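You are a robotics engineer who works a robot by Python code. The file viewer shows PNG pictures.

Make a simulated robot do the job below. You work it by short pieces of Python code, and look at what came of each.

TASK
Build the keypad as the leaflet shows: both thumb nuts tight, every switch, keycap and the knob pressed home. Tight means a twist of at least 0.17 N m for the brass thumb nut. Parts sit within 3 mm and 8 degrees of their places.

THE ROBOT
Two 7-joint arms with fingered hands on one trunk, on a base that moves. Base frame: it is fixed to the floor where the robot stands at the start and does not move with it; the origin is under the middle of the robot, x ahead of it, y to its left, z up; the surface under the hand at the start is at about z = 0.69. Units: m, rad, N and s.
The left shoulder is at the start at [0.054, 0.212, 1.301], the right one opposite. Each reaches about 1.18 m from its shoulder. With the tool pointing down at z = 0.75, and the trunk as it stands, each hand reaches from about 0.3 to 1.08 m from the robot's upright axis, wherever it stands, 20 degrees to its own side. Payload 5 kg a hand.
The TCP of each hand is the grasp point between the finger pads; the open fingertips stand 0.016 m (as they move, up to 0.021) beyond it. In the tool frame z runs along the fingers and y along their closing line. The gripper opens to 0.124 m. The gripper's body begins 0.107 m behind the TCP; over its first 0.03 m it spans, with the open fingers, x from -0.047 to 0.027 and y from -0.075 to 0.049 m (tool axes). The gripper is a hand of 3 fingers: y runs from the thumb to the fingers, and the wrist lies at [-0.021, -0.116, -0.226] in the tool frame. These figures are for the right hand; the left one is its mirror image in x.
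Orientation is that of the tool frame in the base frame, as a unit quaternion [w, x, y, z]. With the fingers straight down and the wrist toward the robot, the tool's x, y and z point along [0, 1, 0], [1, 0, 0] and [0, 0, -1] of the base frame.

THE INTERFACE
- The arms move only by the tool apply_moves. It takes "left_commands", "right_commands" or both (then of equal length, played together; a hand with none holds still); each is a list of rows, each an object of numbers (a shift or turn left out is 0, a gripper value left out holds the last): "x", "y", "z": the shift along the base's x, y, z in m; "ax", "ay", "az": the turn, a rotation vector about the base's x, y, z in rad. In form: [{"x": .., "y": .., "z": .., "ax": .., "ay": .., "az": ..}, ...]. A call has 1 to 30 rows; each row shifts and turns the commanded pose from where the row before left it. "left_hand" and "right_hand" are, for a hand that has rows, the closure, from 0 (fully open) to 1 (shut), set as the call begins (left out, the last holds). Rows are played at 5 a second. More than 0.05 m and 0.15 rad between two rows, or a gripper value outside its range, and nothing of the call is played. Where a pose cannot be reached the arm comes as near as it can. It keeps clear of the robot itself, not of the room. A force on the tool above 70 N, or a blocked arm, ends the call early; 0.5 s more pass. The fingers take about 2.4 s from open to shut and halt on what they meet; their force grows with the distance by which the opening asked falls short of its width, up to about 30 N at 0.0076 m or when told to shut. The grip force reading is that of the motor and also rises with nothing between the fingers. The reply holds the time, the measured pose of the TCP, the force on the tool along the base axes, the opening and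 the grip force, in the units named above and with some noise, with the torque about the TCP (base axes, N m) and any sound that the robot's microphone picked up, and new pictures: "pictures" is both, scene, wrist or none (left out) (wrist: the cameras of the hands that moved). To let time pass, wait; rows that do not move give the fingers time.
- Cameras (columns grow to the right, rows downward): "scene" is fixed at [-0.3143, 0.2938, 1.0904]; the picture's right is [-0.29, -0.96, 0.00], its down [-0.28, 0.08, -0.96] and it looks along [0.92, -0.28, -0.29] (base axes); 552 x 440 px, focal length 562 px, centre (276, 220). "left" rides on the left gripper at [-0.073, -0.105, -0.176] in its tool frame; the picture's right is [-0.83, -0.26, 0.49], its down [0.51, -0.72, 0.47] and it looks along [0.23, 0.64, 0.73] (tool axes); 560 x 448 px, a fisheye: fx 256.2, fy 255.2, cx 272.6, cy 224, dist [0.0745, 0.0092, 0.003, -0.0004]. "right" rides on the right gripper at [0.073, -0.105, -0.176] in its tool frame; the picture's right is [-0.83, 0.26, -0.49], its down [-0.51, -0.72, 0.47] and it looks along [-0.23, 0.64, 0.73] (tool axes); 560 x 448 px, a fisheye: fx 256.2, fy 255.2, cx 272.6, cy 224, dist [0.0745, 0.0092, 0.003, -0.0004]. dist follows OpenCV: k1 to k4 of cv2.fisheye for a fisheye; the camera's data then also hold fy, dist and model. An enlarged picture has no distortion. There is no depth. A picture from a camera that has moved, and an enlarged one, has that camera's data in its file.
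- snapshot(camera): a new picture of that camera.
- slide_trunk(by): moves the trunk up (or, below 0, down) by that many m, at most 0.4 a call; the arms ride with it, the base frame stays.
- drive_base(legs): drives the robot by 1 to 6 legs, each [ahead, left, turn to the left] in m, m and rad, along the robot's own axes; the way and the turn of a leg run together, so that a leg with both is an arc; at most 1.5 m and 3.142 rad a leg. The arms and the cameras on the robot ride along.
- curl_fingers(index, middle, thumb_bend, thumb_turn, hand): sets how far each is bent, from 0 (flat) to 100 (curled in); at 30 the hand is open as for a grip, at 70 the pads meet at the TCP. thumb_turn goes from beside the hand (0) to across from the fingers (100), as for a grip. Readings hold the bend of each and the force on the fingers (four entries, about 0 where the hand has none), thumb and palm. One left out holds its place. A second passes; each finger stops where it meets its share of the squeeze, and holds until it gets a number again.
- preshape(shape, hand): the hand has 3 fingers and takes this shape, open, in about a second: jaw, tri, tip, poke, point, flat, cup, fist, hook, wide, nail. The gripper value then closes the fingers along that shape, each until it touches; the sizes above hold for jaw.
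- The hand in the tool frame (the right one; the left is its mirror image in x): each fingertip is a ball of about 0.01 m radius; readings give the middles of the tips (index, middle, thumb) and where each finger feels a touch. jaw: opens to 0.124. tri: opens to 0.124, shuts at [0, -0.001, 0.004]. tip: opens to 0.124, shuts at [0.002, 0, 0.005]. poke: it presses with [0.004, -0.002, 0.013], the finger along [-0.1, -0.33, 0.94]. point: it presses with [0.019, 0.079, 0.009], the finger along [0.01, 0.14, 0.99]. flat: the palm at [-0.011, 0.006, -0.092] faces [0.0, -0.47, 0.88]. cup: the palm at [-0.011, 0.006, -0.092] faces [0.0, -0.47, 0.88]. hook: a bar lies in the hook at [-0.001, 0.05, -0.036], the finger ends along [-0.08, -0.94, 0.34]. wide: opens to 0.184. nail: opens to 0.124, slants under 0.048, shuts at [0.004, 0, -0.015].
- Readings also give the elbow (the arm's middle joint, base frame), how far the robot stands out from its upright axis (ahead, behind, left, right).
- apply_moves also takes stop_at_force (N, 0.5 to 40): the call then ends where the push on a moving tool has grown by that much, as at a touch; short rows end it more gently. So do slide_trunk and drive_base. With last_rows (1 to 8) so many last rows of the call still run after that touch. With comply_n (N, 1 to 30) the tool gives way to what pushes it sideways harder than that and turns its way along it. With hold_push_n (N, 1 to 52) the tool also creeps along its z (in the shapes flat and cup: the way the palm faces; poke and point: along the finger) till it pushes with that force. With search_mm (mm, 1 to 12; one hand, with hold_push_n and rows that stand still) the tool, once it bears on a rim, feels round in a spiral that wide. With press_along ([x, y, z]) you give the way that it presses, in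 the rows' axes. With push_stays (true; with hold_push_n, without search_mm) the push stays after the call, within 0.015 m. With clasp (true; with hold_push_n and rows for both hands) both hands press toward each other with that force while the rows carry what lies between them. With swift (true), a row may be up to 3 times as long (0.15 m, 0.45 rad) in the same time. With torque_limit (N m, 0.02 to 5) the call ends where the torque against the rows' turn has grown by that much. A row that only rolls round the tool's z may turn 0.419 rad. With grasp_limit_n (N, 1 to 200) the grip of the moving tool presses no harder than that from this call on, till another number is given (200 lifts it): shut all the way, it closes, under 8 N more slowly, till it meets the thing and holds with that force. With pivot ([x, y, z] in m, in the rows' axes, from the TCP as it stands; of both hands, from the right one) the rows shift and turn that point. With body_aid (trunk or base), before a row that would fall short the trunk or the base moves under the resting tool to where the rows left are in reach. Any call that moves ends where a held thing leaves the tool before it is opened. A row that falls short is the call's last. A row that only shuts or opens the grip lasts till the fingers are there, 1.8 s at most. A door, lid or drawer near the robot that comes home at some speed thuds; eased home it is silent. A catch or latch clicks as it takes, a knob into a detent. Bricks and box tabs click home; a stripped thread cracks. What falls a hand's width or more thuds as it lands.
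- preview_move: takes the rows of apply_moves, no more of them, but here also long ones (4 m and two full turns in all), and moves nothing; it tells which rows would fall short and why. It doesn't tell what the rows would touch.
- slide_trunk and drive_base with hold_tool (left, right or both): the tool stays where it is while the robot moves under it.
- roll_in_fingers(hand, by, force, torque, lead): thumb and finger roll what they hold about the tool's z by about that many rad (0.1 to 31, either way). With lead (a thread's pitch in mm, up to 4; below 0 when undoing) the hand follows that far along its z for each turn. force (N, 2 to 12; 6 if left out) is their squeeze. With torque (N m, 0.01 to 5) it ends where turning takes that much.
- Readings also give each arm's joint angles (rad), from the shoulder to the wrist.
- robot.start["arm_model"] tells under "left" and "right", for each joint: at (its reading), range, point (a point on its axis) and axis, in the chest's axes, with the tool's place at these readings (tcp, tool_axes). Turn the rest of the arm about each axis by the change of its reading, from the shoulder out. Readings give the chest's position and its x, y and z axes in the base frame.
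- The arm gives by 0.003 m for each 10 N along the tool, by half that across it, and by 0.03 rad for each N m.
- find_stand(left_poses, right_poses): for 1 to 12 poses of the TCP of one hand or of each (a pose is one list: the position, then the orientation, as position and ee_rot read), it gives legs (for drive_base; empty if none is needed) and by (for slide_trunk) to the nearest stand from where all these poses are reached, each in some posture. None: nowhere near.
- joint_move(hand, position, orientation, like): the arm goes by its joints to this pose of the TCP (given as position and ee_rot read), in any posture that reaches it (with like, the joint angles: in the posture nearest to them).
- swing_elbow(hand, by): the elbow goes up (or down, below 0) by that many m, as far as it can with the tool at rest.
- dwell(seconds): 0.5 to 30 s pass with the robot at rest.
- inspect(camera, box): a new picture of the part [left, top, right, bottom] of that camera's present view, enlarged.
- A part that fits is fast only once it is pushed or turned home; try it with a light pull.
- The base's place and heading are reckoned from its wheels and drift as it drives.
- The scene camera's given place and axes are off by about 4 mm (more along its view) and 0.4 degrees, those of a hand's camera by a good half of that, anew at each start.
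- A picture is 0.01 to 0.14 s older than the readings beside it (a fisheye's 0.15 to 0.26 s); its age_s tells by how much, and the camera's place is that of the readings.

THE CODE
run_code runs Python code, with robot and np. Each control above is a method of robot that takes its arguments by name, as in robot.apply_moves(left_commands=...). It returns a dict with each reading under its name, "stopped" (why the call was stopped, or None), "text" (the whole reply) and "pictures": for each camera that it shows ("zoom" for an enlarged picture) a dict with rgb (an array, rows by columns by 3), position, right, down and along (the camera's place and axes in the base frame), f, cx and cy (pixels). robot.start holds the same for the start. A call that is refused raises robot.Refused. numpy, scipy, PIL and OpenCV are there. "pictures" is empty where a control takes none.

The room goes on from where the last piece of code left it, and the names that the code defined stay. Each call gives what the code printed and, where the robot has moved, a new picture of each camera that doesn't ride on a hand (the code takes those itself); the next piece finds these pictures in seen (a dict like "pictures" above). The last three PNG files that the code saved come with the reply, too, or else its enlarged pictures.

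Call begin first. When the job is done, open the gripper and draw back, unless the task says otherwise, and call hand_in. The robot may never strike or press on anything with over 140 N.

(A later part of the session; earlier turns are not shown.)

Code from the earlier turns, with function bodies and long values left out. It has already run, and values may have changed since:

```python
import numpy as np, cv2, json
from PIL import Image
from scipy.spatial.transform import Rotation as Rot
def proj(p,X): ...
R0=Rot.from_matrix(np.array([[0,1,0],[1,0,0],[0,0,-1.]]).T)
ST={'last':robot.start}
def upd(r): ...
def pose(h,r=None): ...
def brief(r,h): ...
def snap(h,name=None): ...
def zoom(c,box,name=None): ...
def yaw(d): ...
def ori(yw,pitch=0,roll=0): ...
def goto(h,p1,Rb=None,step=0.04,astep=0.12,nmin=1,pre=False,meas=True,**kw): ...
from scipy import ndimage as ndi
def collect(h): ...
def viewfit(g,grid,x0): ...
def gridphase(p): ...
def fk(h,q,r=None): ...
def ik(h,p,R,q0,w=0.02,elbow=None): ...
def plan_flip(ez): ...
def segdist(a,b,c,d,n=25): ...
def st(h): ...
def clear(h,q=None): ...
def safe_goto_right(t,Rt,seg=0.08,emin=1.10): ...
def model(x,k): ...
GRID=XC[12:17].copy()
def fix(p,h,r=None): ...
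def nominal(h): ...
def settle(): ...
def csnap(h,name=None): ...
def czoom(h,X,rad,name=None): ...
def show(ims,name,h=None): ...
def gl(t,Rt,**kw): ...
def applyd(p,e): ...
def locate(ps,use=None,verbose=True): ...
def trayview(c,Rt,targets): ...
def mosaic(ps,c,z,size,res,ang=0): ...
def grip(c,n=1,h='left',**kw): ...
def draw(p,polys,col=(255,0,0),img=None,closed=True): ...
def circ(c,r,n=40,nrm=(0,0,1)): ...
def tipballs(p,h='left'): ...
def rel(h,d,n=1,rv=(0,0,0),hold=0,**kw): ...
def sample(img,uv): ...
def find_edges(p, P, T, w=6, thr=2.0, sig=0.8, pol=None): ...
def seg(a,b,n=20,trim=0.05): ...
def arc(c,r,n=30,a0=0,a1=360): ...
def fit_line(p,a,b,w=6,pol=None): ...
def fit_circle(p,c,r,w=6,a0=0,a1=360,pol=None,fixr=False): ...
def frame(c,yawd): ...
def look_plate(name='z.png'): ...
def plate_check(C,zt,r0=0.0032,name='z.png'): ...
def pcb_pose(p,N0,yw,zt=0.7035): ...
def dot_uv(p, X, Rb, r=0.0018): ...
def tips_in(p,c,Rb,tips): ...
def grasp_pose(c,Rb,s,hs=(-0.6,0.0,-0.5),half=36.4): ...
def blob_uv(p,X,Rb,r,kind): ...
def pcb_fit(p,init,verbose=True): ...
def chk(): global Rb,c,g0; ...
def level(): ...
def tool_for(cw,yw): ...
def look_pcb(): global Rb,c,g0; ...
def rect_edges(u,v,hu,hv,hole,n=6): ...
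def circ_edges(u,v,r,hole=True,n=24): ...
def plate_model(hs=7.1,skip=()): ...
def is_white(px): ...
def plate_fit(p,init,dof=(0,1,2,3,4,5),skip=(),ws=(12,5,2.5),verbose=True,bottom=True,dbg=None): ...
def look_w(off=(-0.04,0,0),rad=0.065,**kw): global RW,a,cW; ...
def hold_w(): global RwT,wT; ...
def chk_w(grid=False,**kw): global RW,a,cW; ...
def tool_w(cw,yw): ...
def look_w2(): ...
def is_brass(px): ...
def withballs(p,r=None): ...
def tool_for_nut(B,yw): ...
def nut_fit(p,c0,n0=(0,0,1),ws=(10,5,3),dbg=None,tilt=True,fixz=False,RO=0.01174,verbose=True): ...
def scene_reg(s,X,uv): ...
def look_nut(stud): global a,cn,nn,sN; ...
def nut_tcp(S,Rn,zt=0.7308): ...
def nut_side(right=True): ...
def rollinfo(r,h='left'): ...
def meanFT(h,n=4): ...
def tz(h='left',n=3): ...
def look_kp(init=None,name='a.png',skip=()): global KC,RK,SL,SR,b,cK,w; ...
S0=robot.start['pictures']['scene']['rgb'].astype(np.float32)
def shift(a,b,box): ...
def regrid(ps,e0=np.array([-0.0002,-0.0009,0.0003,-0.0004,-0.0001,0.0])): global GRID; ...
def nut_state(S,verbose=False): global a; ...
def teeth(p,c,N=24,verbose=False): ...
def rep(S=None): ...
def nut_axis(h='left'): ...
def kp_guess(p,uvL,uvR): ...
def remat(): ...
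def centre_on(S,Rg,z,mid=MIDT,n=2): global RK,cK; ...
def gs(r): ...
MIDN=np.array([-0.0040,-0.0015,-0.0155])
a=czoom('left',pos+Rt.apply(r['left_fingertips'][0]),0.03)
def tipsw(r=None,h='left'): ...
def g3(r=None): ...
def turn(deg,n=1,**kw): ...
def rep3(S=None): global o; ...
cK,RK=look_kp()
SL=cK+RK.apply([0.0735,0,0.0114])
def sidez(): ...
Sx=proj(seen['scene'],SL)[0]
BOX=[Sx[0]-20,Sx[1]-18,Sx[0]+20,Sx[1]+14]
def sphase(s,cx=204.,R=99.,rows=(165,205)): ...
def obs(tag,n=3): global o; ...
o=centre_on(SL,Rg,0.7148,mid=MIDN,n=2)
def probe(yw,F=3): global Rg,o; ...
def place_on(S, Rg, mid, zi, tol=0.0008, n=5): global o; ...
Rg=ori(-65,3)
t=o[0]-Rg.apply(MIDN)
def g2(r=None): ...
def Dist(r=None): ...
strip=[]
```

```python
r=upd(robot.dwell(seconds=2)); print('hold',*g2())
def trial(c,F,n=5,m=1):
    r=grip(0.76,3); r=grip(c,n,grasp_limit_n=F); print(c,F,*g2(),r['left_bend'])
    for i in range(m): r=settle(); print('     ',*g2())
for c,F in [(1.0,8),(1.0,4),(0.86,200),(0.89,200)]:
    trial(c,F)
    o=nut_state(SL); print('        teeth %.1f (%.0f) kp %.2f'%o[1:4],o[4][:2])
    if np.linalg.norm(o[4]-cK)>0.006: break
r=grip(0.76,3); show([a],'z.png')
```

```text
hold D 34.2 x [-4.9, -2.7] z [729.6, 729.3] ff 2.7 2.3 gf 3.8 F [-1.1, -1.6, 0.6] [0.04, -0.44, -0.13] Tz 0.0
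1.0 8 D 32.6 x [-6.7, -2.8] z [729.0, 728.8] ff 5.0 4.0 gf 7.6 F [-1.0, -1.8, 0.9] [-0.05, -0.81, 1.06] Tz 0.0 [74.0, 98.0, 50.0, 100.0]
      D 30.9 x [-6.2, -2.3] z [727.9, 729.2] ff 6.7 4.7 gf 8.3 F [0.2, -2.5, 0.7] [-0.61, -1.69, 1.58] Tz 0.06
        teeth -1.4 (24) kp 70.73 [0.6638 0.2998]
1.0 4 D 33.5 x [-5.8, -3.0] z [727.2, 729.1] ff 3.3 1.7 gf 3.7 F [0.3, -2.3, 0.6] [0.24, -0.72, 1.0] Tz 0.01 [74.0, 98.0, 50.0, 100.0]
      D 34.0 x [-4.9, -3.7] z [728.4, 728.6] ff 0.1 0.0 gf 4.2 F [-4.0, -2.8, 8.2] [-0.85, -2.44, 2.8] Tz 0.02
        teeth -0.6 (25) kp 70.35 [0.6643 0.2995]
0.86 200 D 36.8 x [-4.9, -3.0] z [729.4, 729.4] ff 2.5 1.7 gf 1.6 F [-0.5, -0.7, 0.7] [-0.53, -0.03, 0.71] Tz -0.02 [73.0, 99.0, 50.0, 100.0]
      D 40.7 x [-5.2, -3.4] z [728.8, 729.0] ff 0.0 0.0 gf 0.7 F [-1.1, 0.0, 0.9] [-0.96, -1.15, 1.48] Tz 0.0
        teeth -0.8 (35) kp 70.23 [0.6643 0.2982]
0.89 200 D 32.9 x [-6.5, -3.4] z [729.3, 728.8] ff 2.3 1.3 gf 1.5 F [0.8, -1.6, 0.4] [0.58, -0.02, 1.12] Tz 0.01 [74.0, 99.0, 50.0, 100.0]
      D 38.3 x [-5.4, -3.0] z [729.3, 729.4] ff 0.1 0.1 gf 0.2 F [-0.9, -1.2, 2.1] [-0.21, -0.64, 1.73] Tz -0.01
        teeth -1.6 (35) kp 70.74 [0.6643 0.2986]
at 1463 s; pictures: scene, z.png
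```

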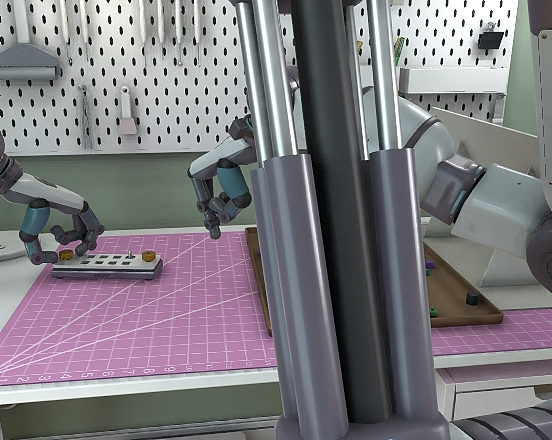

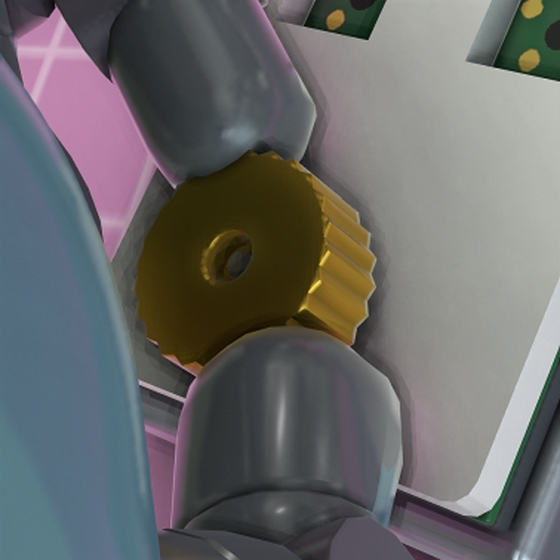

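```python
r=grip(0.74,3); r=rel('left',[0,0,0.001],1); o=nut_state(SL); cK,RK=o[4],o[5]; SL=o[0]-[0,0,0.0026]
Rg=ori(-50,2); t=o[0]-Rg.apply(MIDN); t[2]=0.7158
r=goto('left',t,Rg,step=0.003,astep=0.07); MIDN=np.array([-0.0042,-0.002,-0.0155]); place_on(SL,Rg,MIDN,0.7303)
def ob(tag,n=2):
    global o
    Ts=[]
    for i in range(n):
        r=settle(); pos,_=pose('left'); Ts.append(r['left_ft_torque'][2]-np.cross(o[0]-pos,r['left_wrist_force'])[2])
    o=nut_state(SL)
    print(tag,'yaw %.1f'%np.degrees((pose('left')[1]*R0.inv()).as_rotvec())[2],'Tz',np.round(Ts,2),'teeth %.1f (%.0f) kp %.2f'%o[1:4],o[4][:2].round(4),*g2()[:-2]); return np.mean(Ts)
ob('open',1)
for k in range(2):
    r=grip(1.0,5,grasp_limit_n=10); ob('grip')
    r=turn(7,2); ob('turn')
    r=grip(0.74,4); ob('open',1)
    if np.linalg.norm(o[4]-cK)>0.006: break
show([a],'z.png')
```

```text
d [1.2 0.3 0.3] [0.5, -0.2, -0.29]
  d [-0.4  0.9  0.9] [-0.05, -0.19, 0.26]
  d [-0.  -0.1 -0.3] [0.26, -0.08, -0.29]
open yaw -49.8 Tz [0.01] teeth -1.7 (46) kp 70.61 [0.6647 0.298 ] D 52.9 x [-3.4, -1.9] z [730.6, 731.1] ff 0.0 0.0 gf 0.0 F [-0.3, 0.2, 0.8] [0.27, 0.26, -0.2]
grip yaw -49.8 Tz [-0.02  0.01] teeth -1.3 (36) kp 70.51 [0.6644 0.2984] D 38.4 x [-4.7, -2.5] z [730.3, 732.2] ff 4.8 3.8 gf 4.2 F [1.1, -1.2, 0.1] [0.73, -0.9, 0.78]
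turn yaw -56.7 Tz [-0.02 -0.01] teeth -1.7 (31) kp 70.48 [0.6646 0.298 ] D 39.2 x [-5.1, -2.8] z [730.3, 731.8] ff 9.8 5.4 gf 10.1 F [2.5, -4.2, -0.7] [2.99, -3.56, 0.05]
open yaw -56.5 Tz [-0.02] teeth -1.5 (45) kp 70.70 [0.6647 0.298 ] D 53.6 x [-4.0, -2.6] z [730.5, 730.6] ff 0.1 0.0 gf 0.0 F [-0.1, -0.3, 0.4] [-0.16, 0.21, -0.09]
grip yaw -56.6 Tz [-0.03 -0.01] teeth -1.9 (42) kp 70.48 [0.6644 0.2992] D 39.0 x [-5.5, -2.4] z [729.6, 729.5] ff 4.7 3.0 gf 4.6 F [0.9, -1.7, 1.1] [0.97, -1.43, 0.76]
turn yaw -63.6 Tz [0.02 0.02] teeth -1.7 (34) kp 70.48 [0.6641 0.2992] D 39.6 x [-5.5, -3.4] z [730.2, 732.2] ff 3.4 2.8 gf 4.4 F [1.3, -0.2, -0.1] [1.69, -0.71, 0.03]
open yaw -63.6 Tz [0.01] teeth -1.7 (45) kp 70.52 [0.6641 0.2992] D 53.2 x [-4.5, -3.0] z [731.9, 731.3] ff 0.0 0.1 gf 0.1 F [0.8, -0.1, -0.1] [-0.31, -0.1, 0.18]
at 1487 s; pictures: scene, z.png
```

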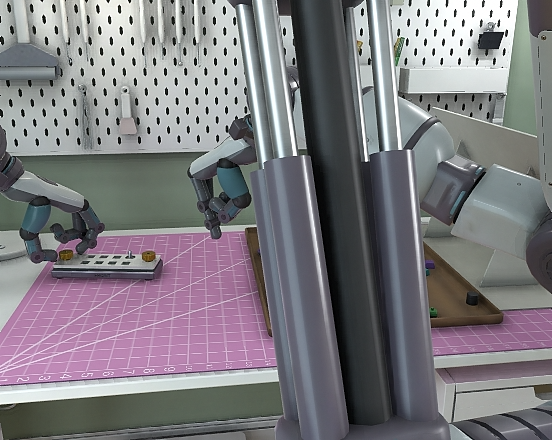

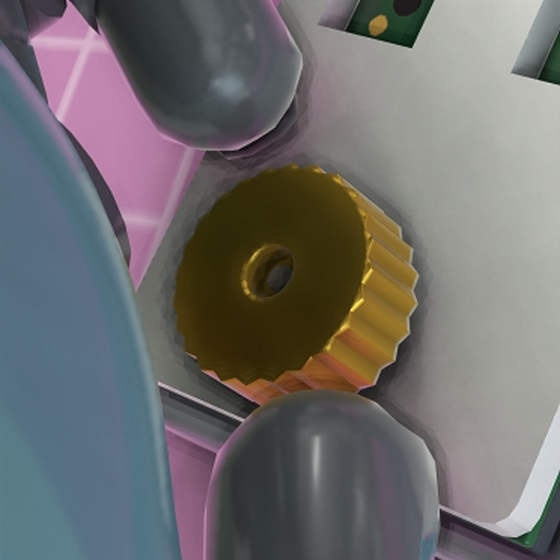

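```python
Rg=ori(-55,3.5); t=o[0]-Rg.apply(MIDN); t[2]=0.7150
r=goto('left',t,Rg,step=0.003,astep=0.07); place_on(SL,Rg,MIDN,0.7298)
ob('open',1)
r=grip(1.0,5,grasp_limit_n=12); ob('grip',1)
if np.linalg.norm(ST['last']['left_mean force'][:2])<4:
    r=turn(36,2,swift=True,torque_limit=0.12); print(r['stopped'],r['left_ft_torque'],r['time_s']); ob('turn',1)
r=grip(0.74,4); ob('open',1); show([a],'z.png')
```

```text
d [ 1.1 -0.6 -1.5] [0.26, 0.08, 0.12]
  d [-1.1  0.4 -1.2] [-0.28, 0.06, 0.14]
  d [ 1.  -0.9 -1.3] [-0.33, 0.23, 1.31]
  d [-2.2  1.2  0.4] [-0.39, 1.17, 3.72]
  d [ 0.4 -1.1  0.2] [-0.12, 0.46, 3.5]
open yaw -55.3 Tz [0.03] teeth -1.7 (46) kp 70.26 [0.6655 0.2982] D 54.1 x [-4.5, -3.4] z [729.6, 727.7] ff 0.1 1.2 gf 0.0 F [0.2, -0.2, 1.1] [-0.04, 0.31, 2.75]
grip yaw -55.4 Tz [0.01] teeth -6.6 (25) kp 70.77 [0.665  0.2998] D 30.8 x [-6.1, -3.0] z [729.1, 728.7] ff 11.4 7.8 gf 12.8 F [1.2, -4.2, 1.4] [-0.96, -4.68, 3.42]
open yaw -55.4 Tz [0.02] teeth -6.7 (46) kp 70.41 [0.6662 0.2987] D 53.3 x [-4.4, -2.8] z [729.5, 728.2] ff 0.0 1.6 gf 0.0 F [-0.4, -0.4, 3.0] [-0.31, 1.35, 4.06]
at 1509 s; pictures: scene, z.png
```

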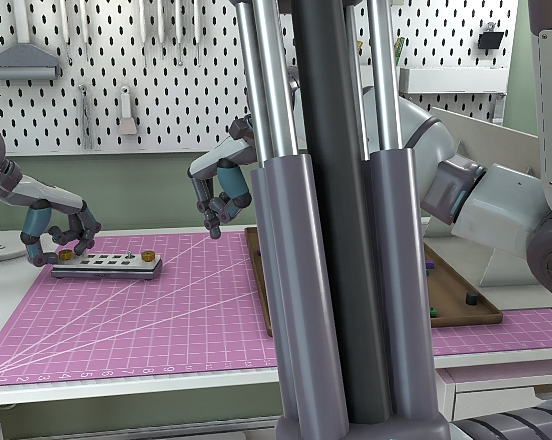

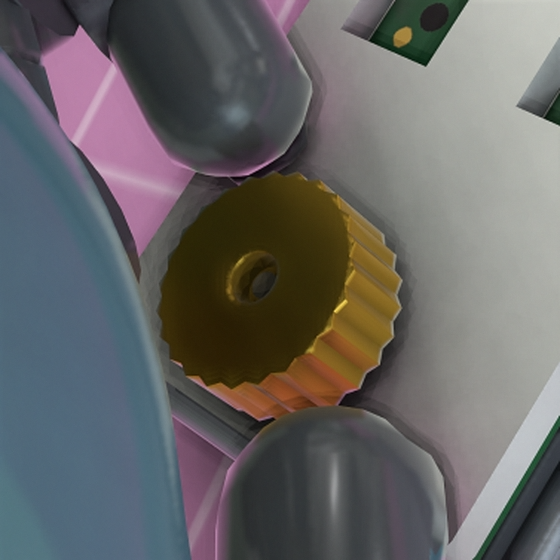

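```python
def null_force(n=4,tol=1.2):
    for i in range(n):
        r=settle(); F=np.array(r['left_mean force'])
        if np.linalg.norm(F)<tol: break
        rel('left',np.clip(F*0.00035,-0.0012,0.0012),1)
    print('  null',i,F)
r=rel('left',[0,0,0.0012],1); Rg=ori(-60,3); cK,RK=o[4],o[5]; SL=o[0]-[0,0,0.0026]; t=o[0]-Rg.apply(MIDN); t[2]=0.7156
r=goto('left',t,Rg,step=0.003,astep=0.07); MIDN=np.array([-0.0042,-0.0028,-0.0155]); place_on(SL,Rg,MIDN,0.7300,n=3)
def szoom():
    S=proj(seen['scene'],SL)[0]+[0.5,-1.5]; return zoom('scene',[S[0]-10,S[1]-8,S[0]+10,S[1]+8])['rgb'][::2,::2]
ob('open',1); fr=[szoom()]; hf=[a['rgb'][150:420,150:426]]
r=grip(1.0,5,grasp_limit_n=9); null_force(); ob('grip',1); fr.append(szoom()); hf.append(a['rgb'][150:420,150:426])
for k in range(4):
    r=turn(3,1); ob('turn',2); fr.append(szoom()); hf.append(a['rgb'][150:420,150:426])
    if np.linalg.norm(o[4]-cK)>0.005: break
Image.fromarray(np.vstack([np.hstack([f[:,:276] for f in fr]),np.hstack(hf)])).save('z.png')
```

```text
d [-1.9 -1.3 -0. ] [0.04, -0.02, 0.01]
  d [-0.6 -0.4  1.4] [-0.19, 0.35, 1.02]
  d [0.2 0.2 0.3] [-0.11, 0.02, 0.09]
open yaw -59.5 Tz [-0.01] teeth -6.5 (44) kp 69.99 [0.665  0.3002] D 52.9 x [-4.4, -3.0] z [729.6, 728.2] ff 0.1 0.0 gf 0.0 F [0.2, 0.2, 0.7] [-0.33, 0.0, 0.21]
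  null 3 [-1.08  0.31  0.27]
grip yaw -59.5 Tz [0.03] teeth -6.1 (32) kp 70.11 [0.6655 0.2987] D 37.1 x [-4.9, -3.5] z [730.5, 729.8] ff 8.5 9.8 gf 9.1 F [-1.1, 0.6, 0.6] [-1.66, 0.61, 0.11]
turn yaw -62.4 Tz [0.08 0.1 ] teeth -6.4 (34) kp 70.25 [0.6655 0.2987] D 37.1 x [-4.9, -3.5] z [730.8, 730.0] ff 8.1 10.9 gf 8.9 F [0.7, 2.8, -0.5] [0.01, 3.16, -0.13]
turn yaw -65.4 Tz [0.16 0.08] teeth -7.0 (31) kp 70.12 [0.6651 0.2993] D 37.4 x [-5.5, -3.5] z [730.9, 730.5] ff 8.9 9.2 gf 8.7 F [2.2, 1.0, 0.1] [2.21, 1.57, -0.15]
turn yaw -68.5 Tz [0.15 0.14] teeth -7.0 (30) kp 70.16 [0.6652 0.2991] D 36.9 x [-5.5, -3.7] z [731.1, 730.9] ff 9.2 10.3 gf 9.4 F [2.1, 2.0, -0.2] [1.44, 2.14, 0.16]
turn yaw -71.4 Tz [0.14 0.16] teeth -6.9 (32) kp 70.15 [0.6651 0.2979] D 36.9 x [-5.5, -3.7] z [730.7, 730.4] ff 8.8 11.8 gf 9.2 F [-0.1, 2.7, -0.5] [-0.49, 2.56, 0.62]
at 1530 s; pictures: scene, z.png
```

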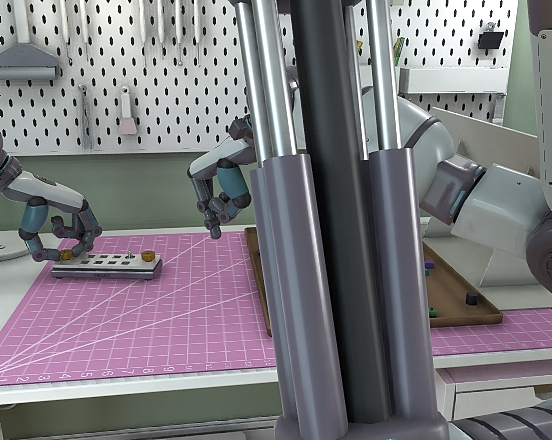

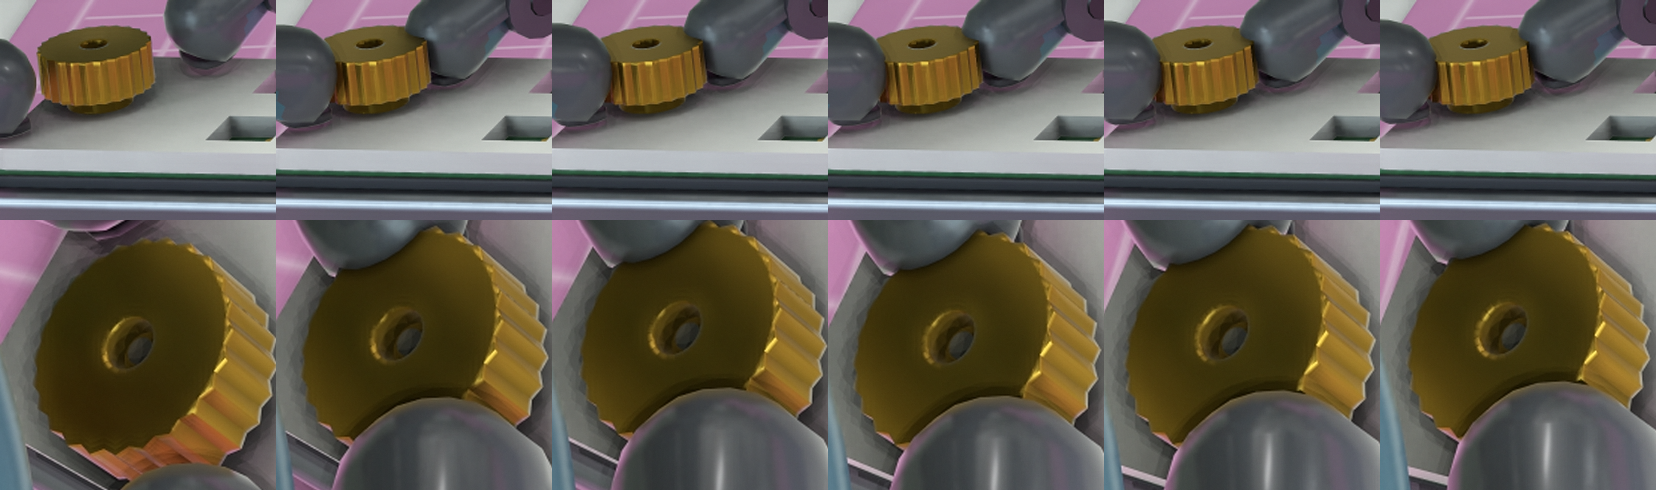

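```python
null_force(3); r=grip(1.0,3,grasp_limit_n=11); print(*g2())
r=grip(1.0,3,grasp_limit_n=13.5); print(*g2()); ob('grip',2)
for k in range(4):
    if Dist()<0.034: break
    r=turn(3,1); T=ob('turn',4)
    if np.linalg.norm(ST['last']['left_mean force'])>2.5: null_force(2)
    if T>0.21 or np.linalg.norm(o[4]-cK)>0.005: break
show([a],'z.png')
```

```text
null 1 [ 0.55 -0.49  0.17]
D 39.3 x [-5.9, -3.6] z [728.9, 731.3] ff 10.8 11.2 gf 11.1 F [-2.1, -1.4, -0.2] [0.07, -1.09, 0.31] Tz 0.12
D 38.3 x [-6.0, -3.6] z [729.3, 731.2] ff 13.2 13.3 gf 13.3 F [-1.5, -1.3, 0.3] [-1.6, -1.36, 0.16] Tz 0.14
grip yaw -71.3 Tz [0.18 0.17] teeth -6.7 (30) kp 70.12 [0.6654 0.2994] D 38.3 x [-6.0, -3.6] z [729.2, 731.2] ff 13.5 13.3 gf 13.4 F [-2.0, -1.3, 0.2] [-2.11, -1.68, -0.01]
turn yaw -74.3 Tz [0.14 0.14 0.19 0.12] teeth -6.6 (28) kp 70.23 [0.6661 0.2988] D 38.3 x [-6.0, -3.6] z [729.4, 731.3] ff 12.8 15.0 gf 13.3 F [-3.3, 0.0, 0.2] [-2.76, -0.61, -0.29]
  null 1 [-1.81 -1.85 -0.3 ]
turn yaw -77.6 Tz [0.06 0.06 0.06 0.04] teeth -7.2 (20) kp 69.66 [0.665  0.3001] D 36.5 x [-5.6, -2.3] z [729.4, 729.4] ff 11.6 10.2 gf 13.7 F [-3.1, -0.8, -0.3] [-3.43, -2.11, -0.38]
  null 1 [-3.25 -1.44 -0.35]
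turn yaw -80.4 Tz [ 0.04  0.03  0.04 -0.  ] teeth -6.2 (16) kp 69.60 [0.6656 0.2999] D 34.6 x [-5.7, -2.9] z [729.8, 730.8] ff 6.4 6.4 gf 6.1 F [-0.8, 0.3, 0.5] [-1.46, -0.27, 0.42]
turn yaw -83.6 Tz [0.01 0.07 0.06 0.04] teeth 7.5 (12) kp 69.64 [0.6657 0.2991] D 33.7 x [-6.0, -2.7] z [730.4, 731.2] ff 11.7 11.2 gf 13.2 F [-2.7, -2.0, 0.0] [-2.45, -1.08, 0.13]
  null 1 [-1.06 -0.46 -0.28]
at 1550 s; pictures: scene, z.png
```

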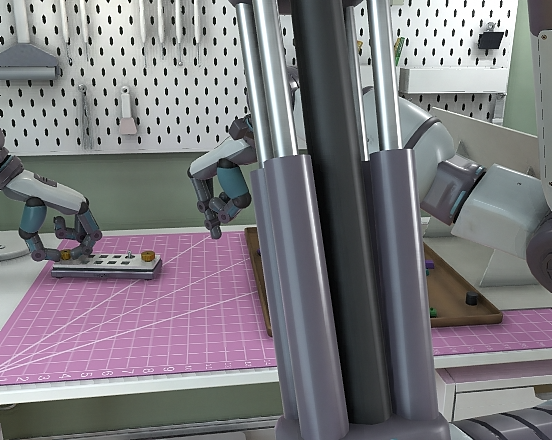

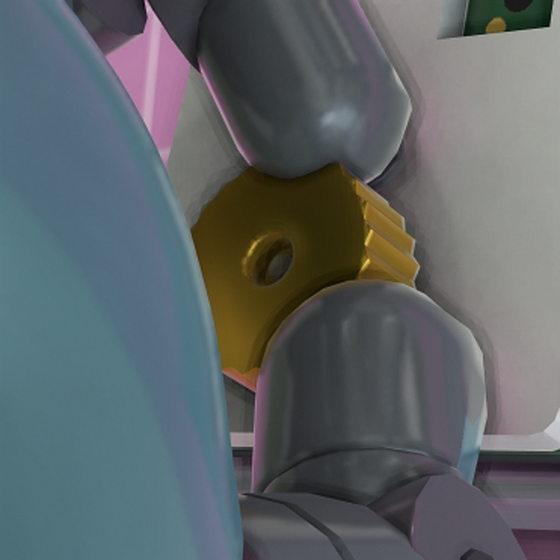

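```python
def ob(tag,n=2,S=None):
    global o
    Ts=[]
    for i in range(n):
        r=settle(); pos,_=pose('left'); Ts.append(r['left_ft_torque'][2]-np.cross(o[0]-pos,r['left_wrist_force'])[2])
    o=nut_state(SN if S is None else S); g=g2()
    print(tag,'yaw %.1f'%np.degrees((pose('left')[1]*R0.inv()).as_rotvec())[2],'Tz',np.round(Ts,2),'teeth %.1f (%.0f) kp %.2f'%o[1:4],o[4][:2].round(4),g[0],g[2],g[4],'ff',g[6],g[7],g[9],g[12]); return np.mean(Ts)
SN=SL
for k in range(9):
    r=turn(3.5,1); T=ob('turn',3)
    if T>0.21 or np.linalg.norm(o[4]-cK)>0.005: break
    if np.linalg.norm(ST['last']['left_mean force'])>3: null_force(2)
st('left'); show([a],'z.png')
```

```text
turn yaw -86.9 Tz [0.06 0.07 0.05] teeth -6.6 (11) kp 69.89 [0.6662 0.2993] D 32.8 [-6.3, -2.7] [730.5, 731.2] ff 10.5 10.8 13.7 [-1.13, 0.23, -0.49]
turn yaw -90.4 Tz [0.06 0.07 0.06] teeth -6.9 (11) kp 69.67 [0.6651 0.2999] D 33.2 [-6.3, -3.5] [730.9, 731.0] ff 10.6 10.7 13.7 [-3.17, -0.17, -0.15]
  null 1 [-2.43  0.76  0.39]
turn yaw -93.9 Tz [ 0.03 -0.01  0.02] teeth 5.0 (6) kp 67.26 [0.6698 0.2979] D 13.7 [-7.0, -3.3] [733.2, 733.5] ff 0.1 0.0 13.5 [-4.13, 3.86, 1.32]
  null 1 [-3.04  1.91  1.19]
  ! stopped in row 1 (left hand): the held thing left the tool; the commanded pose is now the measured one
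turn yaw -95.7 Tz [-0.01  0.02 -0.01] teeth -6.9 (5) kp 67.20 [0.6701 0.2977] D 14.6 [-9.8, -3.4] [732.9, 734.0] ff 0.0 0.0 13.1 [-0.89, 1.51, -0.2]
turn yaw -99.4 Tz [ 0.02 -0.    0.  ] teeth 6.1 (4) kp 67.31 [0.6697 0.2988] D 14.6 [-9.8, -3.4] [732.4, 733.5] ff 0.0 0.1 13.0 [-0.78, 0.64, 0.34]
turn yaw -102.6 Tz [-0.   -0.   -0.03] teeth -6.5 (5) kp 67.26 [0.6706 0.299 ] D 14.6 [-9.8, -3.4] [731.9, 733.0] ff 0.1 0.1 13.4 [-0.92, 1.21, -0.06]
turn yaw -106.1 Tz [ 0.04 -0.   -0.03] teeth 4.4 (2) kp 69.78 [0.668 0.299] D 14.6 [-9.8, -3.4] [732.8, 733.8] ff 0.0 0.0 12.9 [-0.13, 1.01, 0.07]
turn yaw -109.5 Tz [-0.01  0.02 -0.02] teeth 2.9 (3) kp 66.93 [0.6703 0.2993] D 15.0 [-11.4, -2.5] [730.9, 732.4] ff 0.0 0.1 13.9 [-0.97, 1.34, 0.04]
turn yaw -113.2 Tz [-0.01 -0.03 -0.01] teeth 6.7 (5) kp 67.27 [0.6703 0.299 ] D 15.0 [-11.4, -2.5] [731.4, 733.0] ff 0.0 0.0 13.6 [-0.61, 1.55, 0.35]
left t 1588.9 p [0.6841 0.3726 0.7166] rv [  -3.5   -2.6 -113.2] F [-1.2, 1.2, 0.0] T [-0.03, 0.0, 0.0] gap 0.0 gf 13.6 stop None
   elbow [0.3758, 0.6723, 1.0681] [1.285, 0.663, -1.258, 1.222, 1.871, -1.276, -1.655] {'stand': [0.84, 0.77], 'lampR': [0.99, 0.98], 'lampL': [0.36, 0.37]}
at 1590 s; pictures: scene, z.png
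```

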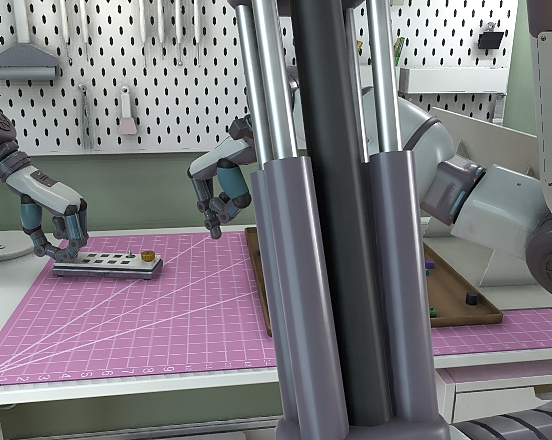

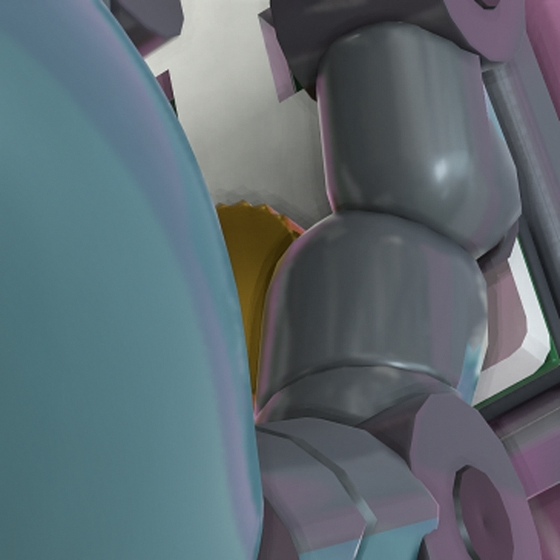

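```python
r=rel('left',[-0.001,0,0.003],1); r=rel('left',[0,0,0.035],4); r=grip(0.72,4,grasp_limit_n=200)
r=gl(np.array([0.69,0.37,0.775]),ori(-70),step=0.02,astep=0.1); r=settle()
b=czoom('left',cK,0.11); cK,RK=o[4],Rot.from_euler('z',67.3,degrees=True); remat(); remat(); cK,RK=look_kp()
SL=cK+RK.apply([0.0735,0,0.0114]); SR=cK+RK.apply([-0.0745,0,0.0114])
S1=snap('scene')['rgb'].astype(np.float32)
A=cv2.cvtColor(S0,cv2.COLOR_RGB2GRAY); B=cv2.cvtColor(S1,cv2.COLOR_RGB2GRAY)
Image.fromarray(np.dstack([A,B,B]).clip(0,255).astype(np.uint8)[190:420]).resize((1104,460),Image.BICUBIC).save('z.png'); print(GRID)
```

```text
mat change: deg -0.17 mm [3.67 1.23] 0.12925192140506025
mat change: deg 0.0 mm [ 0. -0.] 0.12914905399066118
locate 344 [-0.24 -1.1  -0.3  -0.45  0.01  0.24] 0.09
plate n 148 med 0.14 c [0.6693 0.2976 0.7182] ypr [67.36  0.    0.  ]
plate n 148 med 0.14 c [0.6693 0.2976 0.7182] ypr [67.36  0.    0.  ]
[ 0.6931 -0.1739  0.0137  0.0076  0.0253]
at 1600 s; pictures: scene, a.png, z.png
```

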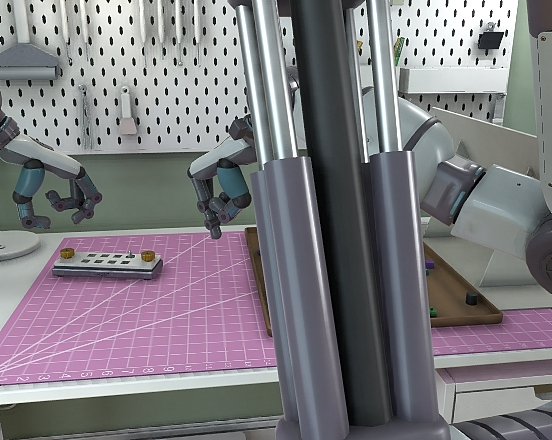

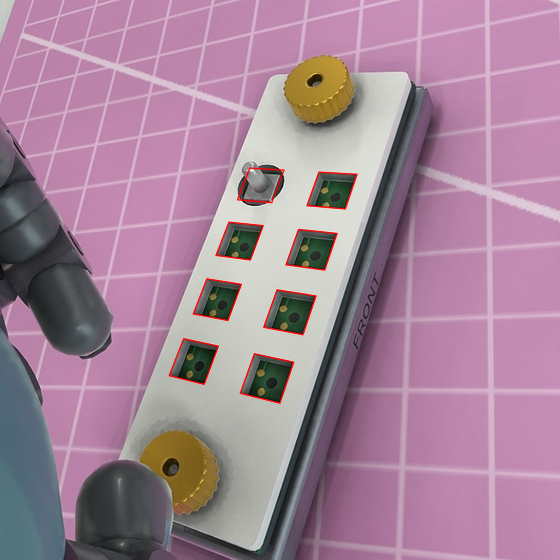

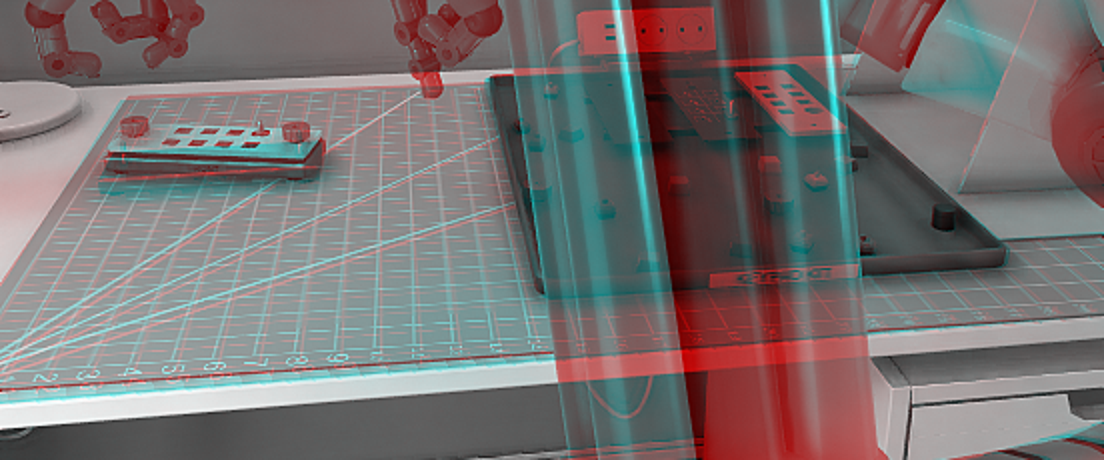

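```python
r=upd(robot.preshape(shape='jaw',hand='left')); r=grip(0.18,4); r=settle(); print(r['left_fingertips'],r['left_finger_gap'])
yk=RK.as_euler('ZYX',degrees=True)[0]; Rg=ori(yk-90); C=cK+RK.apply([0.005,0,0])
r=gl(np.array([C[0],C[1],0.76]),Rg,step=0.02,astep=0.1); r=goto('left',[C[0],C[1],0.725],Rg,step=0.01); r=goto('left',[C[0],C[1],0.7125],Rg,step=0.004,stop_at_force=4); r=settle(); brief(r,'left')
s=zoom('scene',[40,215,175,300]); show([s,snap('left')],'z.png')
```

```text
[[-0.0077, 0.0609, 0.0056], [0.0159, 0.0599, 0.0044], [-0.0001, -0.0609, 0.0031]] 0.0996
left t 1608.1 p [0.6701 0.3028 0.711 ] rv [  0.1  -0.1 -22.6] F [-1.1, -0.2, -0.8] T [-0.01, 0.0, 0.02] gap 0.0996 gf 0.1 stop None
at 1608 s; pictures: scene, z.png
```

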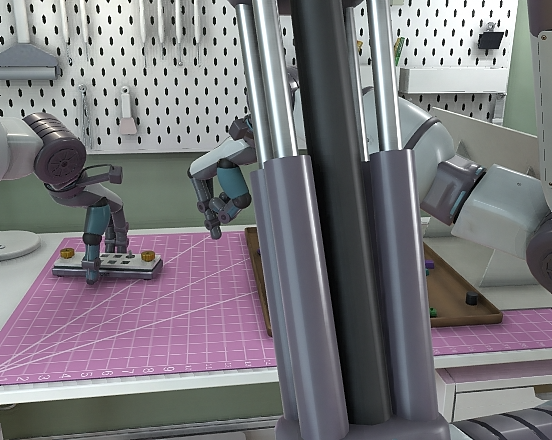

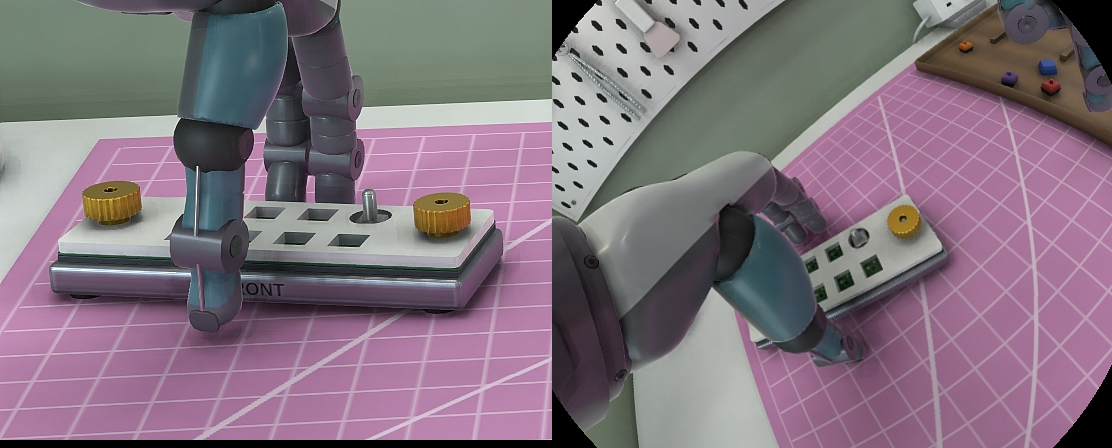

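```python
r=grip(0.6,6,grasp_limit_n=10); print(r['left_finger forces'],r['left_finger_gap'],r['left_fingertips'],r.get('left_touch'),r['left_mean force'])
r=rel('left',[0,0,0.0015],1,hold=2); print(r['left_mean force'])
r=rel('left',[-0.024,0.003,0],8,rv=[0,0,np.radians(16)],hold=2); print(r['left_finger forces'],r['left_mean force'],r['left_ft_torque'])
r=rel('left',[0,0,-0.0015],1,hold=1); r=grip(0.2,4,grasp_limit_n=200); r=rel('left',[0,0,0.06],4)
r=upd(robot.preshape(shape='nail',hand='left')); r=grip(0.72,9)
r=gl(np.array([0.665,0.375,0.775]),ori(-65),step=0.02,astep=0.1); r=settle()
b=czoom('left',[0.645,0.30,0.718],0.11); show([b],'z.png')
```

```text
[6.3, 3.1, 0.0, 0.1, 8.8, 0.1] 0.0594 [[-0.0082, 0.0382, 0.0049], [0.0157, 0.0389, 0.0047], [-0.0003, -0.0409, 0.004]] [[-0.0088, 0.0306, 0.0053], [0.0158, 0.0303, 0.0052], [-0.0003, -0.0328, 0.0046]] [0.56, 0.46, 0.03]
[3.35, -0.14, -3.44]
[6.1, 7.1, 0.1, 0.1, 9.1, 0.0] [4.38, -0.52, 0.16] [-0.01, 0.0, -0.35]
at 1626 s; pictures: scene, z.png
```

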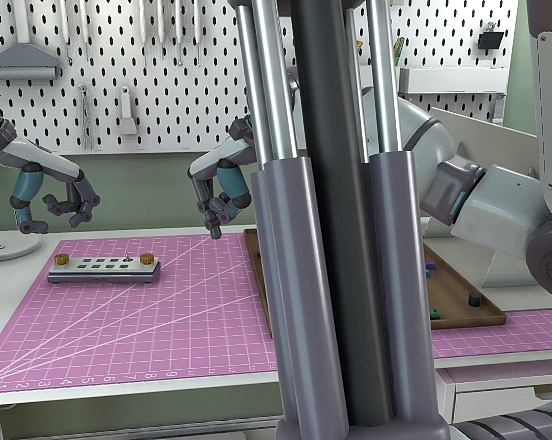

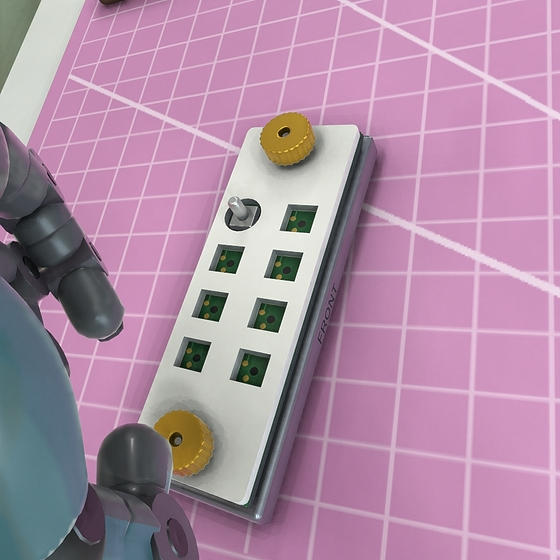

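```python
cK,RK=kp_guess(b,(176,438),(283,131)); remat(); remat(); cK,RK=look_kp()
SL=cK+RK.apply([0.0735,0,0.0114]); SR=cK+RK.apply([-0.0745,0,0.0114]); SN=SL; yk=RK.as_euler('ZYX',degrees=True)[0]
def ob(tag,n=2,S=None):
    global o
    Ts=[]
    for i in range(n):
        r=settle(); pos,Rt=pose('left'); Ts.append(r['left_ft_torque'][2]-np.cross(o[0]-pos,r['left_wrist_force'])[2])
    o=nut_state(SN if S is None else S); g=g2(); off=Rt.inv().apply(o[0]-pos); T=np.array(r['left_fingertips']); e=off-(T[0]+T[2])/2
    print(tag,'yaw %.1f'%np.degrees((Rt*R0.inv()).as_rotvec())[2],'Tz',np.round(Ts,2),'teeth %.1f (%.0f) kp %.2f'%o[1:4],'e',(e[:2]*1000).round(1),g[0],g[2],g[4],'ff',g[6],g[7],g[9],'Ft',Rt.inv().apply(g[12]).round(1)); return np.mean(Ts)
Rg=ori(yk-134,3); t=SL-Rg.apply(MIDN); t[2]=0.7160
r=goto('left',t+[0,0,0.02],Rg,step=0.01,astep=0.07); r=goto('left',t,Rg,step=0.004); r=grip(0.75,3); place_on(SL,Rg,MIDN,0.7303,n=4)
ob('open',1)
r=grip(1.0,5,grasp_limit_n=9); ob('grip',2); show([a],'z.png')
```

```text
mat change: deg 0.53 mm [-11.28  -1.28] 0.4855728092656702
mat change: deg 0.41 mm [-0.75 -0.45] 0.16121309844054077
locate 339 [-0.31 -0.75  0.24 -0.52  0.22  1.07] 0.1
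plate n 147 med 0.04 c [0.6495 0.303  0.7182] ypr [73.51  0.    0.  ]
plate n 147 med 0.04 c [0.6495 0.303  0.7182] ypr [73.51  0.    0.  ]
  d [ 1.1  2.  -1. ] [-0.05, 0.24, -0.08]
  d [-1.2  1.2 -0.7] [-0.15, -0.28, 0.35]
  d [ 0.7 -0.6 -0.9] [-0.15, 0.2, -0.22]
  d [ 0.4  0.8 -0.3] [0.12, -0.08, 0.28]
open yaw -60.7 Tz [0.02] teeth -3.3 (41) kp 73.41 e [ 0.4 -1.9] D 51.7 [-5.0, -2.7] [730.6, 729.0] ff 0.0 0.1 0.1 Ft [ 0.1 -0.2 -0.3]
grip yaw -60.7 Tz [-0. -0.] teeth 5.7 (25) kp 73.77 e [0.9 0.7] D 31.8 [-6.0, -3.2] [729.7, 730.1] ff 7.3 6.9 8.8 Ft [-0.1  0.4 -0. ]
at 1638 s; pictures: scene, a.png, z.png
```

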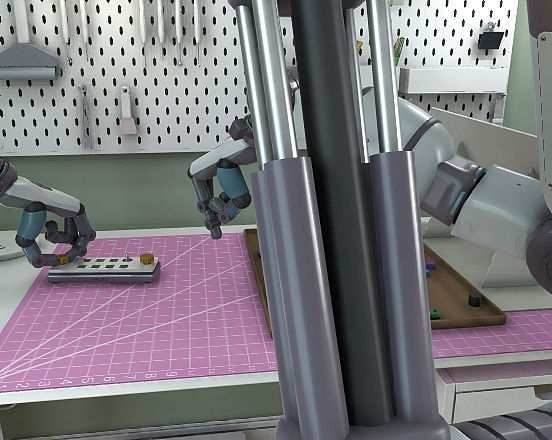

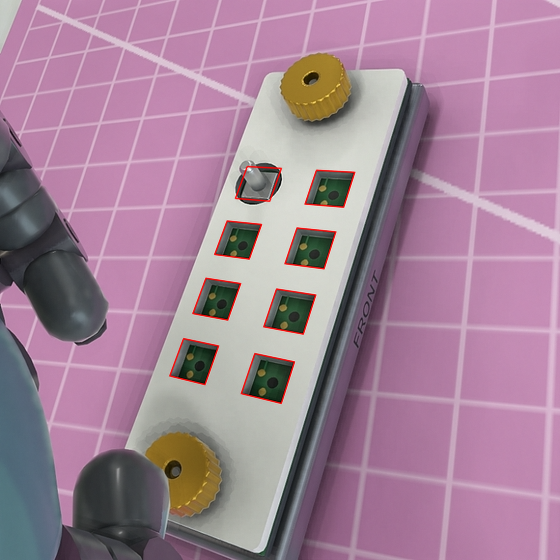

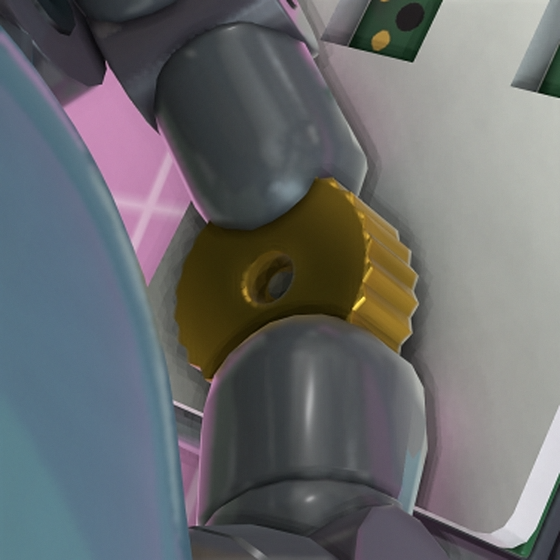

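```python
r=grip(0.75,4); ob('open',1)
place_on(SL,Rg,MIDN,0.7316,n=3); ob('open',1)
r=grip(1.0,5,grasp_limit_n=9); ob('grip',2); show([a],'z.png')
```

```text
open yaw -60.7 Tz [-0.02] teeth 5.3 (43) kp 73.84 e [-1.1 -2.8] D 52.5 [-3.4, -1.6] [729.4, 728.5] ff 0.1 0.1 0.0 Ft [-0.3 -0.2 -0. ]
  d [0.2 0.8 2.2] [0.01, -0.23, 0.49]
  d [0.6 1.  1.6] [0.28, -0.03, 0.0]
  d [-0.9 -0.5  0. ] [0.12, -0.26, 0.22]
open yaw -60.7 Tz [-0.] teeth 5.5 (41) kp 73.77 e [-2.7 -2.3] D 52.5 [-3.4, -1.6] [731.6, 730.7] ff 0.1 0.0 0.0 Ft [ 0.4 -0.2  0.1]
grip yaw -60.7 Tz [-0.03  0.03] teeth 5.6 (29) kp 73.81 e [-1.2 -0.6] D 37.5 [-4.9, -3.4] [730.4, 731.2] ff 9.0 7.3 8.7 Ft [ 0.6  1.9 -0.4]
at 1646 s; pictures: scene, z.png
```

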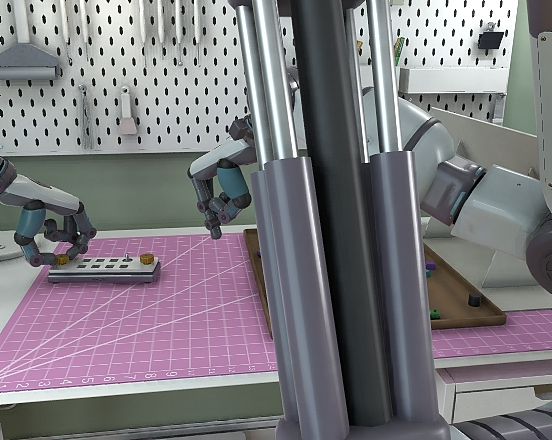

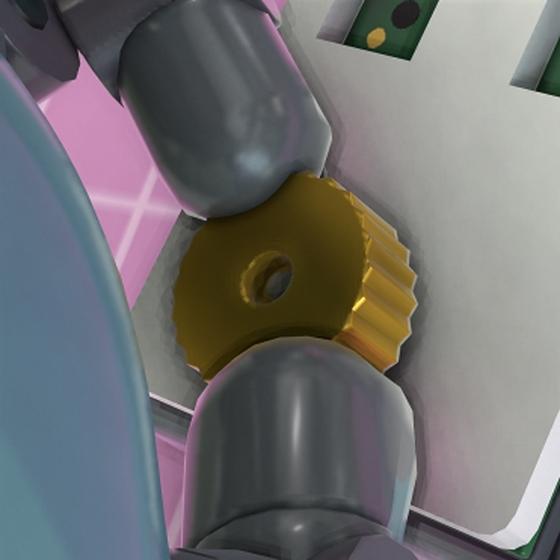

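```python
for k in range(6):
    r=turn(2.5,1); T=ob('turn',2)
    if T>0.12 or Dist()<0.035: break
show([a],'z.png')
```

```text
turn yaw -63.0 Tz [0.05 0.03] teeth 5.9 (28) kp 73.84 e [-1.3 -0.7] D 37.5 [-4.9, -3.4] [730.4, 731.3] ff 8.5 7.8 9.1 Ft [ 0.8  0.9 -0.5]
turn yaw -65.4 Tz [0.05 0.12] teeth 5.6 (32) kp 73.76 e [0.3 0.2] D 37.7 [-4.9, -2.5] [730.8, 731.7] ff 9.0 8.5 9.0 Ft [-0.4  0.6 -0.2]
turn yaw -67.6 Tz [0.13 0.13] teeth 5.2 (33) kp 73.78 e [-0.3  0.5] D 37.7 [-4.9, -2.5] [730.8, 731.7] ff 8.9 8.7 9.4 Ft [-0.4  0.4  0.3]
at 1651 s; pictures: scene, z.png
```

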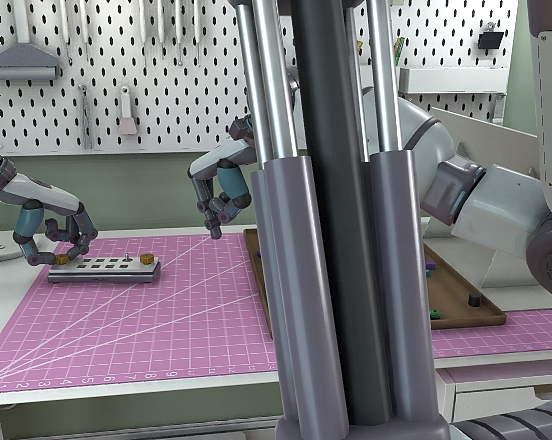

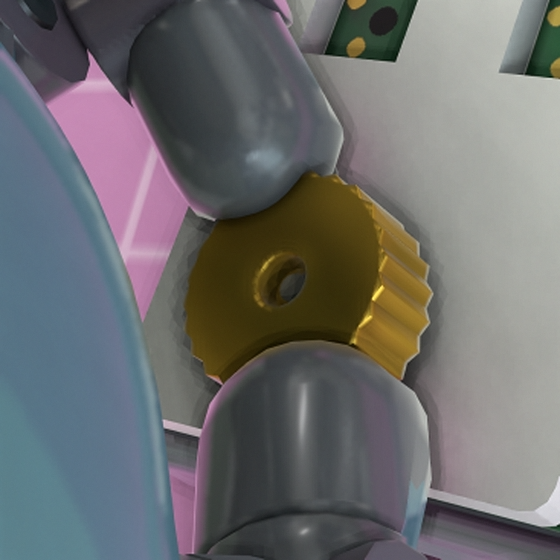

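```python
for F in [12,15,18]:
    r=grip(1.0,3,grasp_limit_n=F); ob('F%d'%F,1)
    if Dist()<0.0345: break
for k in range(6):
    if Dist()<0.0345: break
    r=turn(2,1); T=ob('turn',3)
    if T>0.225: break
show([a],'z.png')
```

```text
F12 yaw -67.7 Tz [0.16] teeth 4.9 (33) kp 73.65 e [-0.1  0.7] D 37.8 [-6.0, -2.5] [731.4, 731.6] ff 11.8 10.0 11.8 Ft [ 1.6  1.7 -0.1]
F15 yaw -67.7 Tz [0.15] teeth 5.1 (31) kp 73.68 e [-0.3  0.7] D 38.0 [-4.9, -2.5] [730.9, 731.5] ff 13.9 12.1 15.4 Ft [ 1.   1.4 -0.2]
F18 yaw -67.6 Tz [0.19] teeth 4.6 (30) kp 73.69 e [0.1 1.2] D 37.5 [-6.3, -2.5] [731.0, 731.4] ff 16.4 14.4 17.2 Ft [2.5 1.8 0.4]
turn yaw -69.7 Tz [0.2  0.2  0.17] teeth 4.6 (30) kp 73.68 e [-0.   0.5] D 37.4 [-6.3, -3.7] [731.2, 732.1] ff 16.5 15.0 18.5 Ft [0.5 1.7 0. ]
turn yaw -71.7 Tz [0.24 0.23 0.26] teeth 4.4 (30) kp 73.74 e [0.  0.2] D 37.4 [-6.3, -3.7] [731.1, 732.0] ff 15.5 17.2 17.9 Ft [ 1.8 -2.2 -0.6]
at 1659 s; pictures: scene, z.png
```

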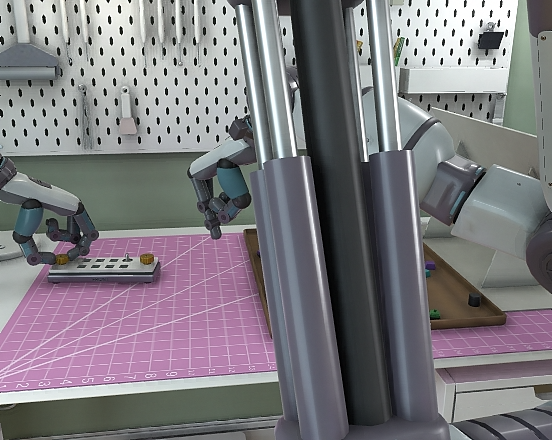

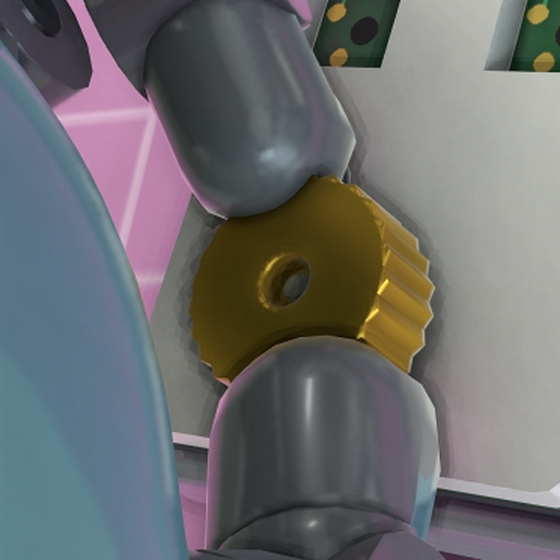

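```python
r=grip(0.74,4); ob('open',1); PHL=o[1]-o[3]; print('left phase rel',PHL%15)
r=rel('left',[0,0,0.03],3); cK,RK=o[4],o[5]; SR=cK+RK.apply([-0.0745,0,0.0114]); SN=SR; yk=o[3]
Rg=ori(yk-130,3); t=SR-Rg.apply(MIDN); t[2]=0.7175
r=goto('left',t+[0,0,0.025],Rg,step=0.02,astep=0.07); r=goto('left',t+[0,0,0.005],Rg,step=0.005); r=settle()
pos,Rt=pose('left'); a=czoom('left',SR,0.03); b=czoom('left',cK,0.075); show([a,b,zoom('scene',[120,235,175,280])],'z.png')
```

```text
open yaw -72.0 Tz [0.] teeth 4.9 (46) kp 73.71 e [-1.5 -3. ] D 53.5 [-4.1, -3.0] [732.6, 731.4] ff 0.0 0.0 0.1 Ft [ 0.  -0.1 -0.1]
left phase rel 6.196971713026528
at 1666 s; pictures: scene, z.png
```

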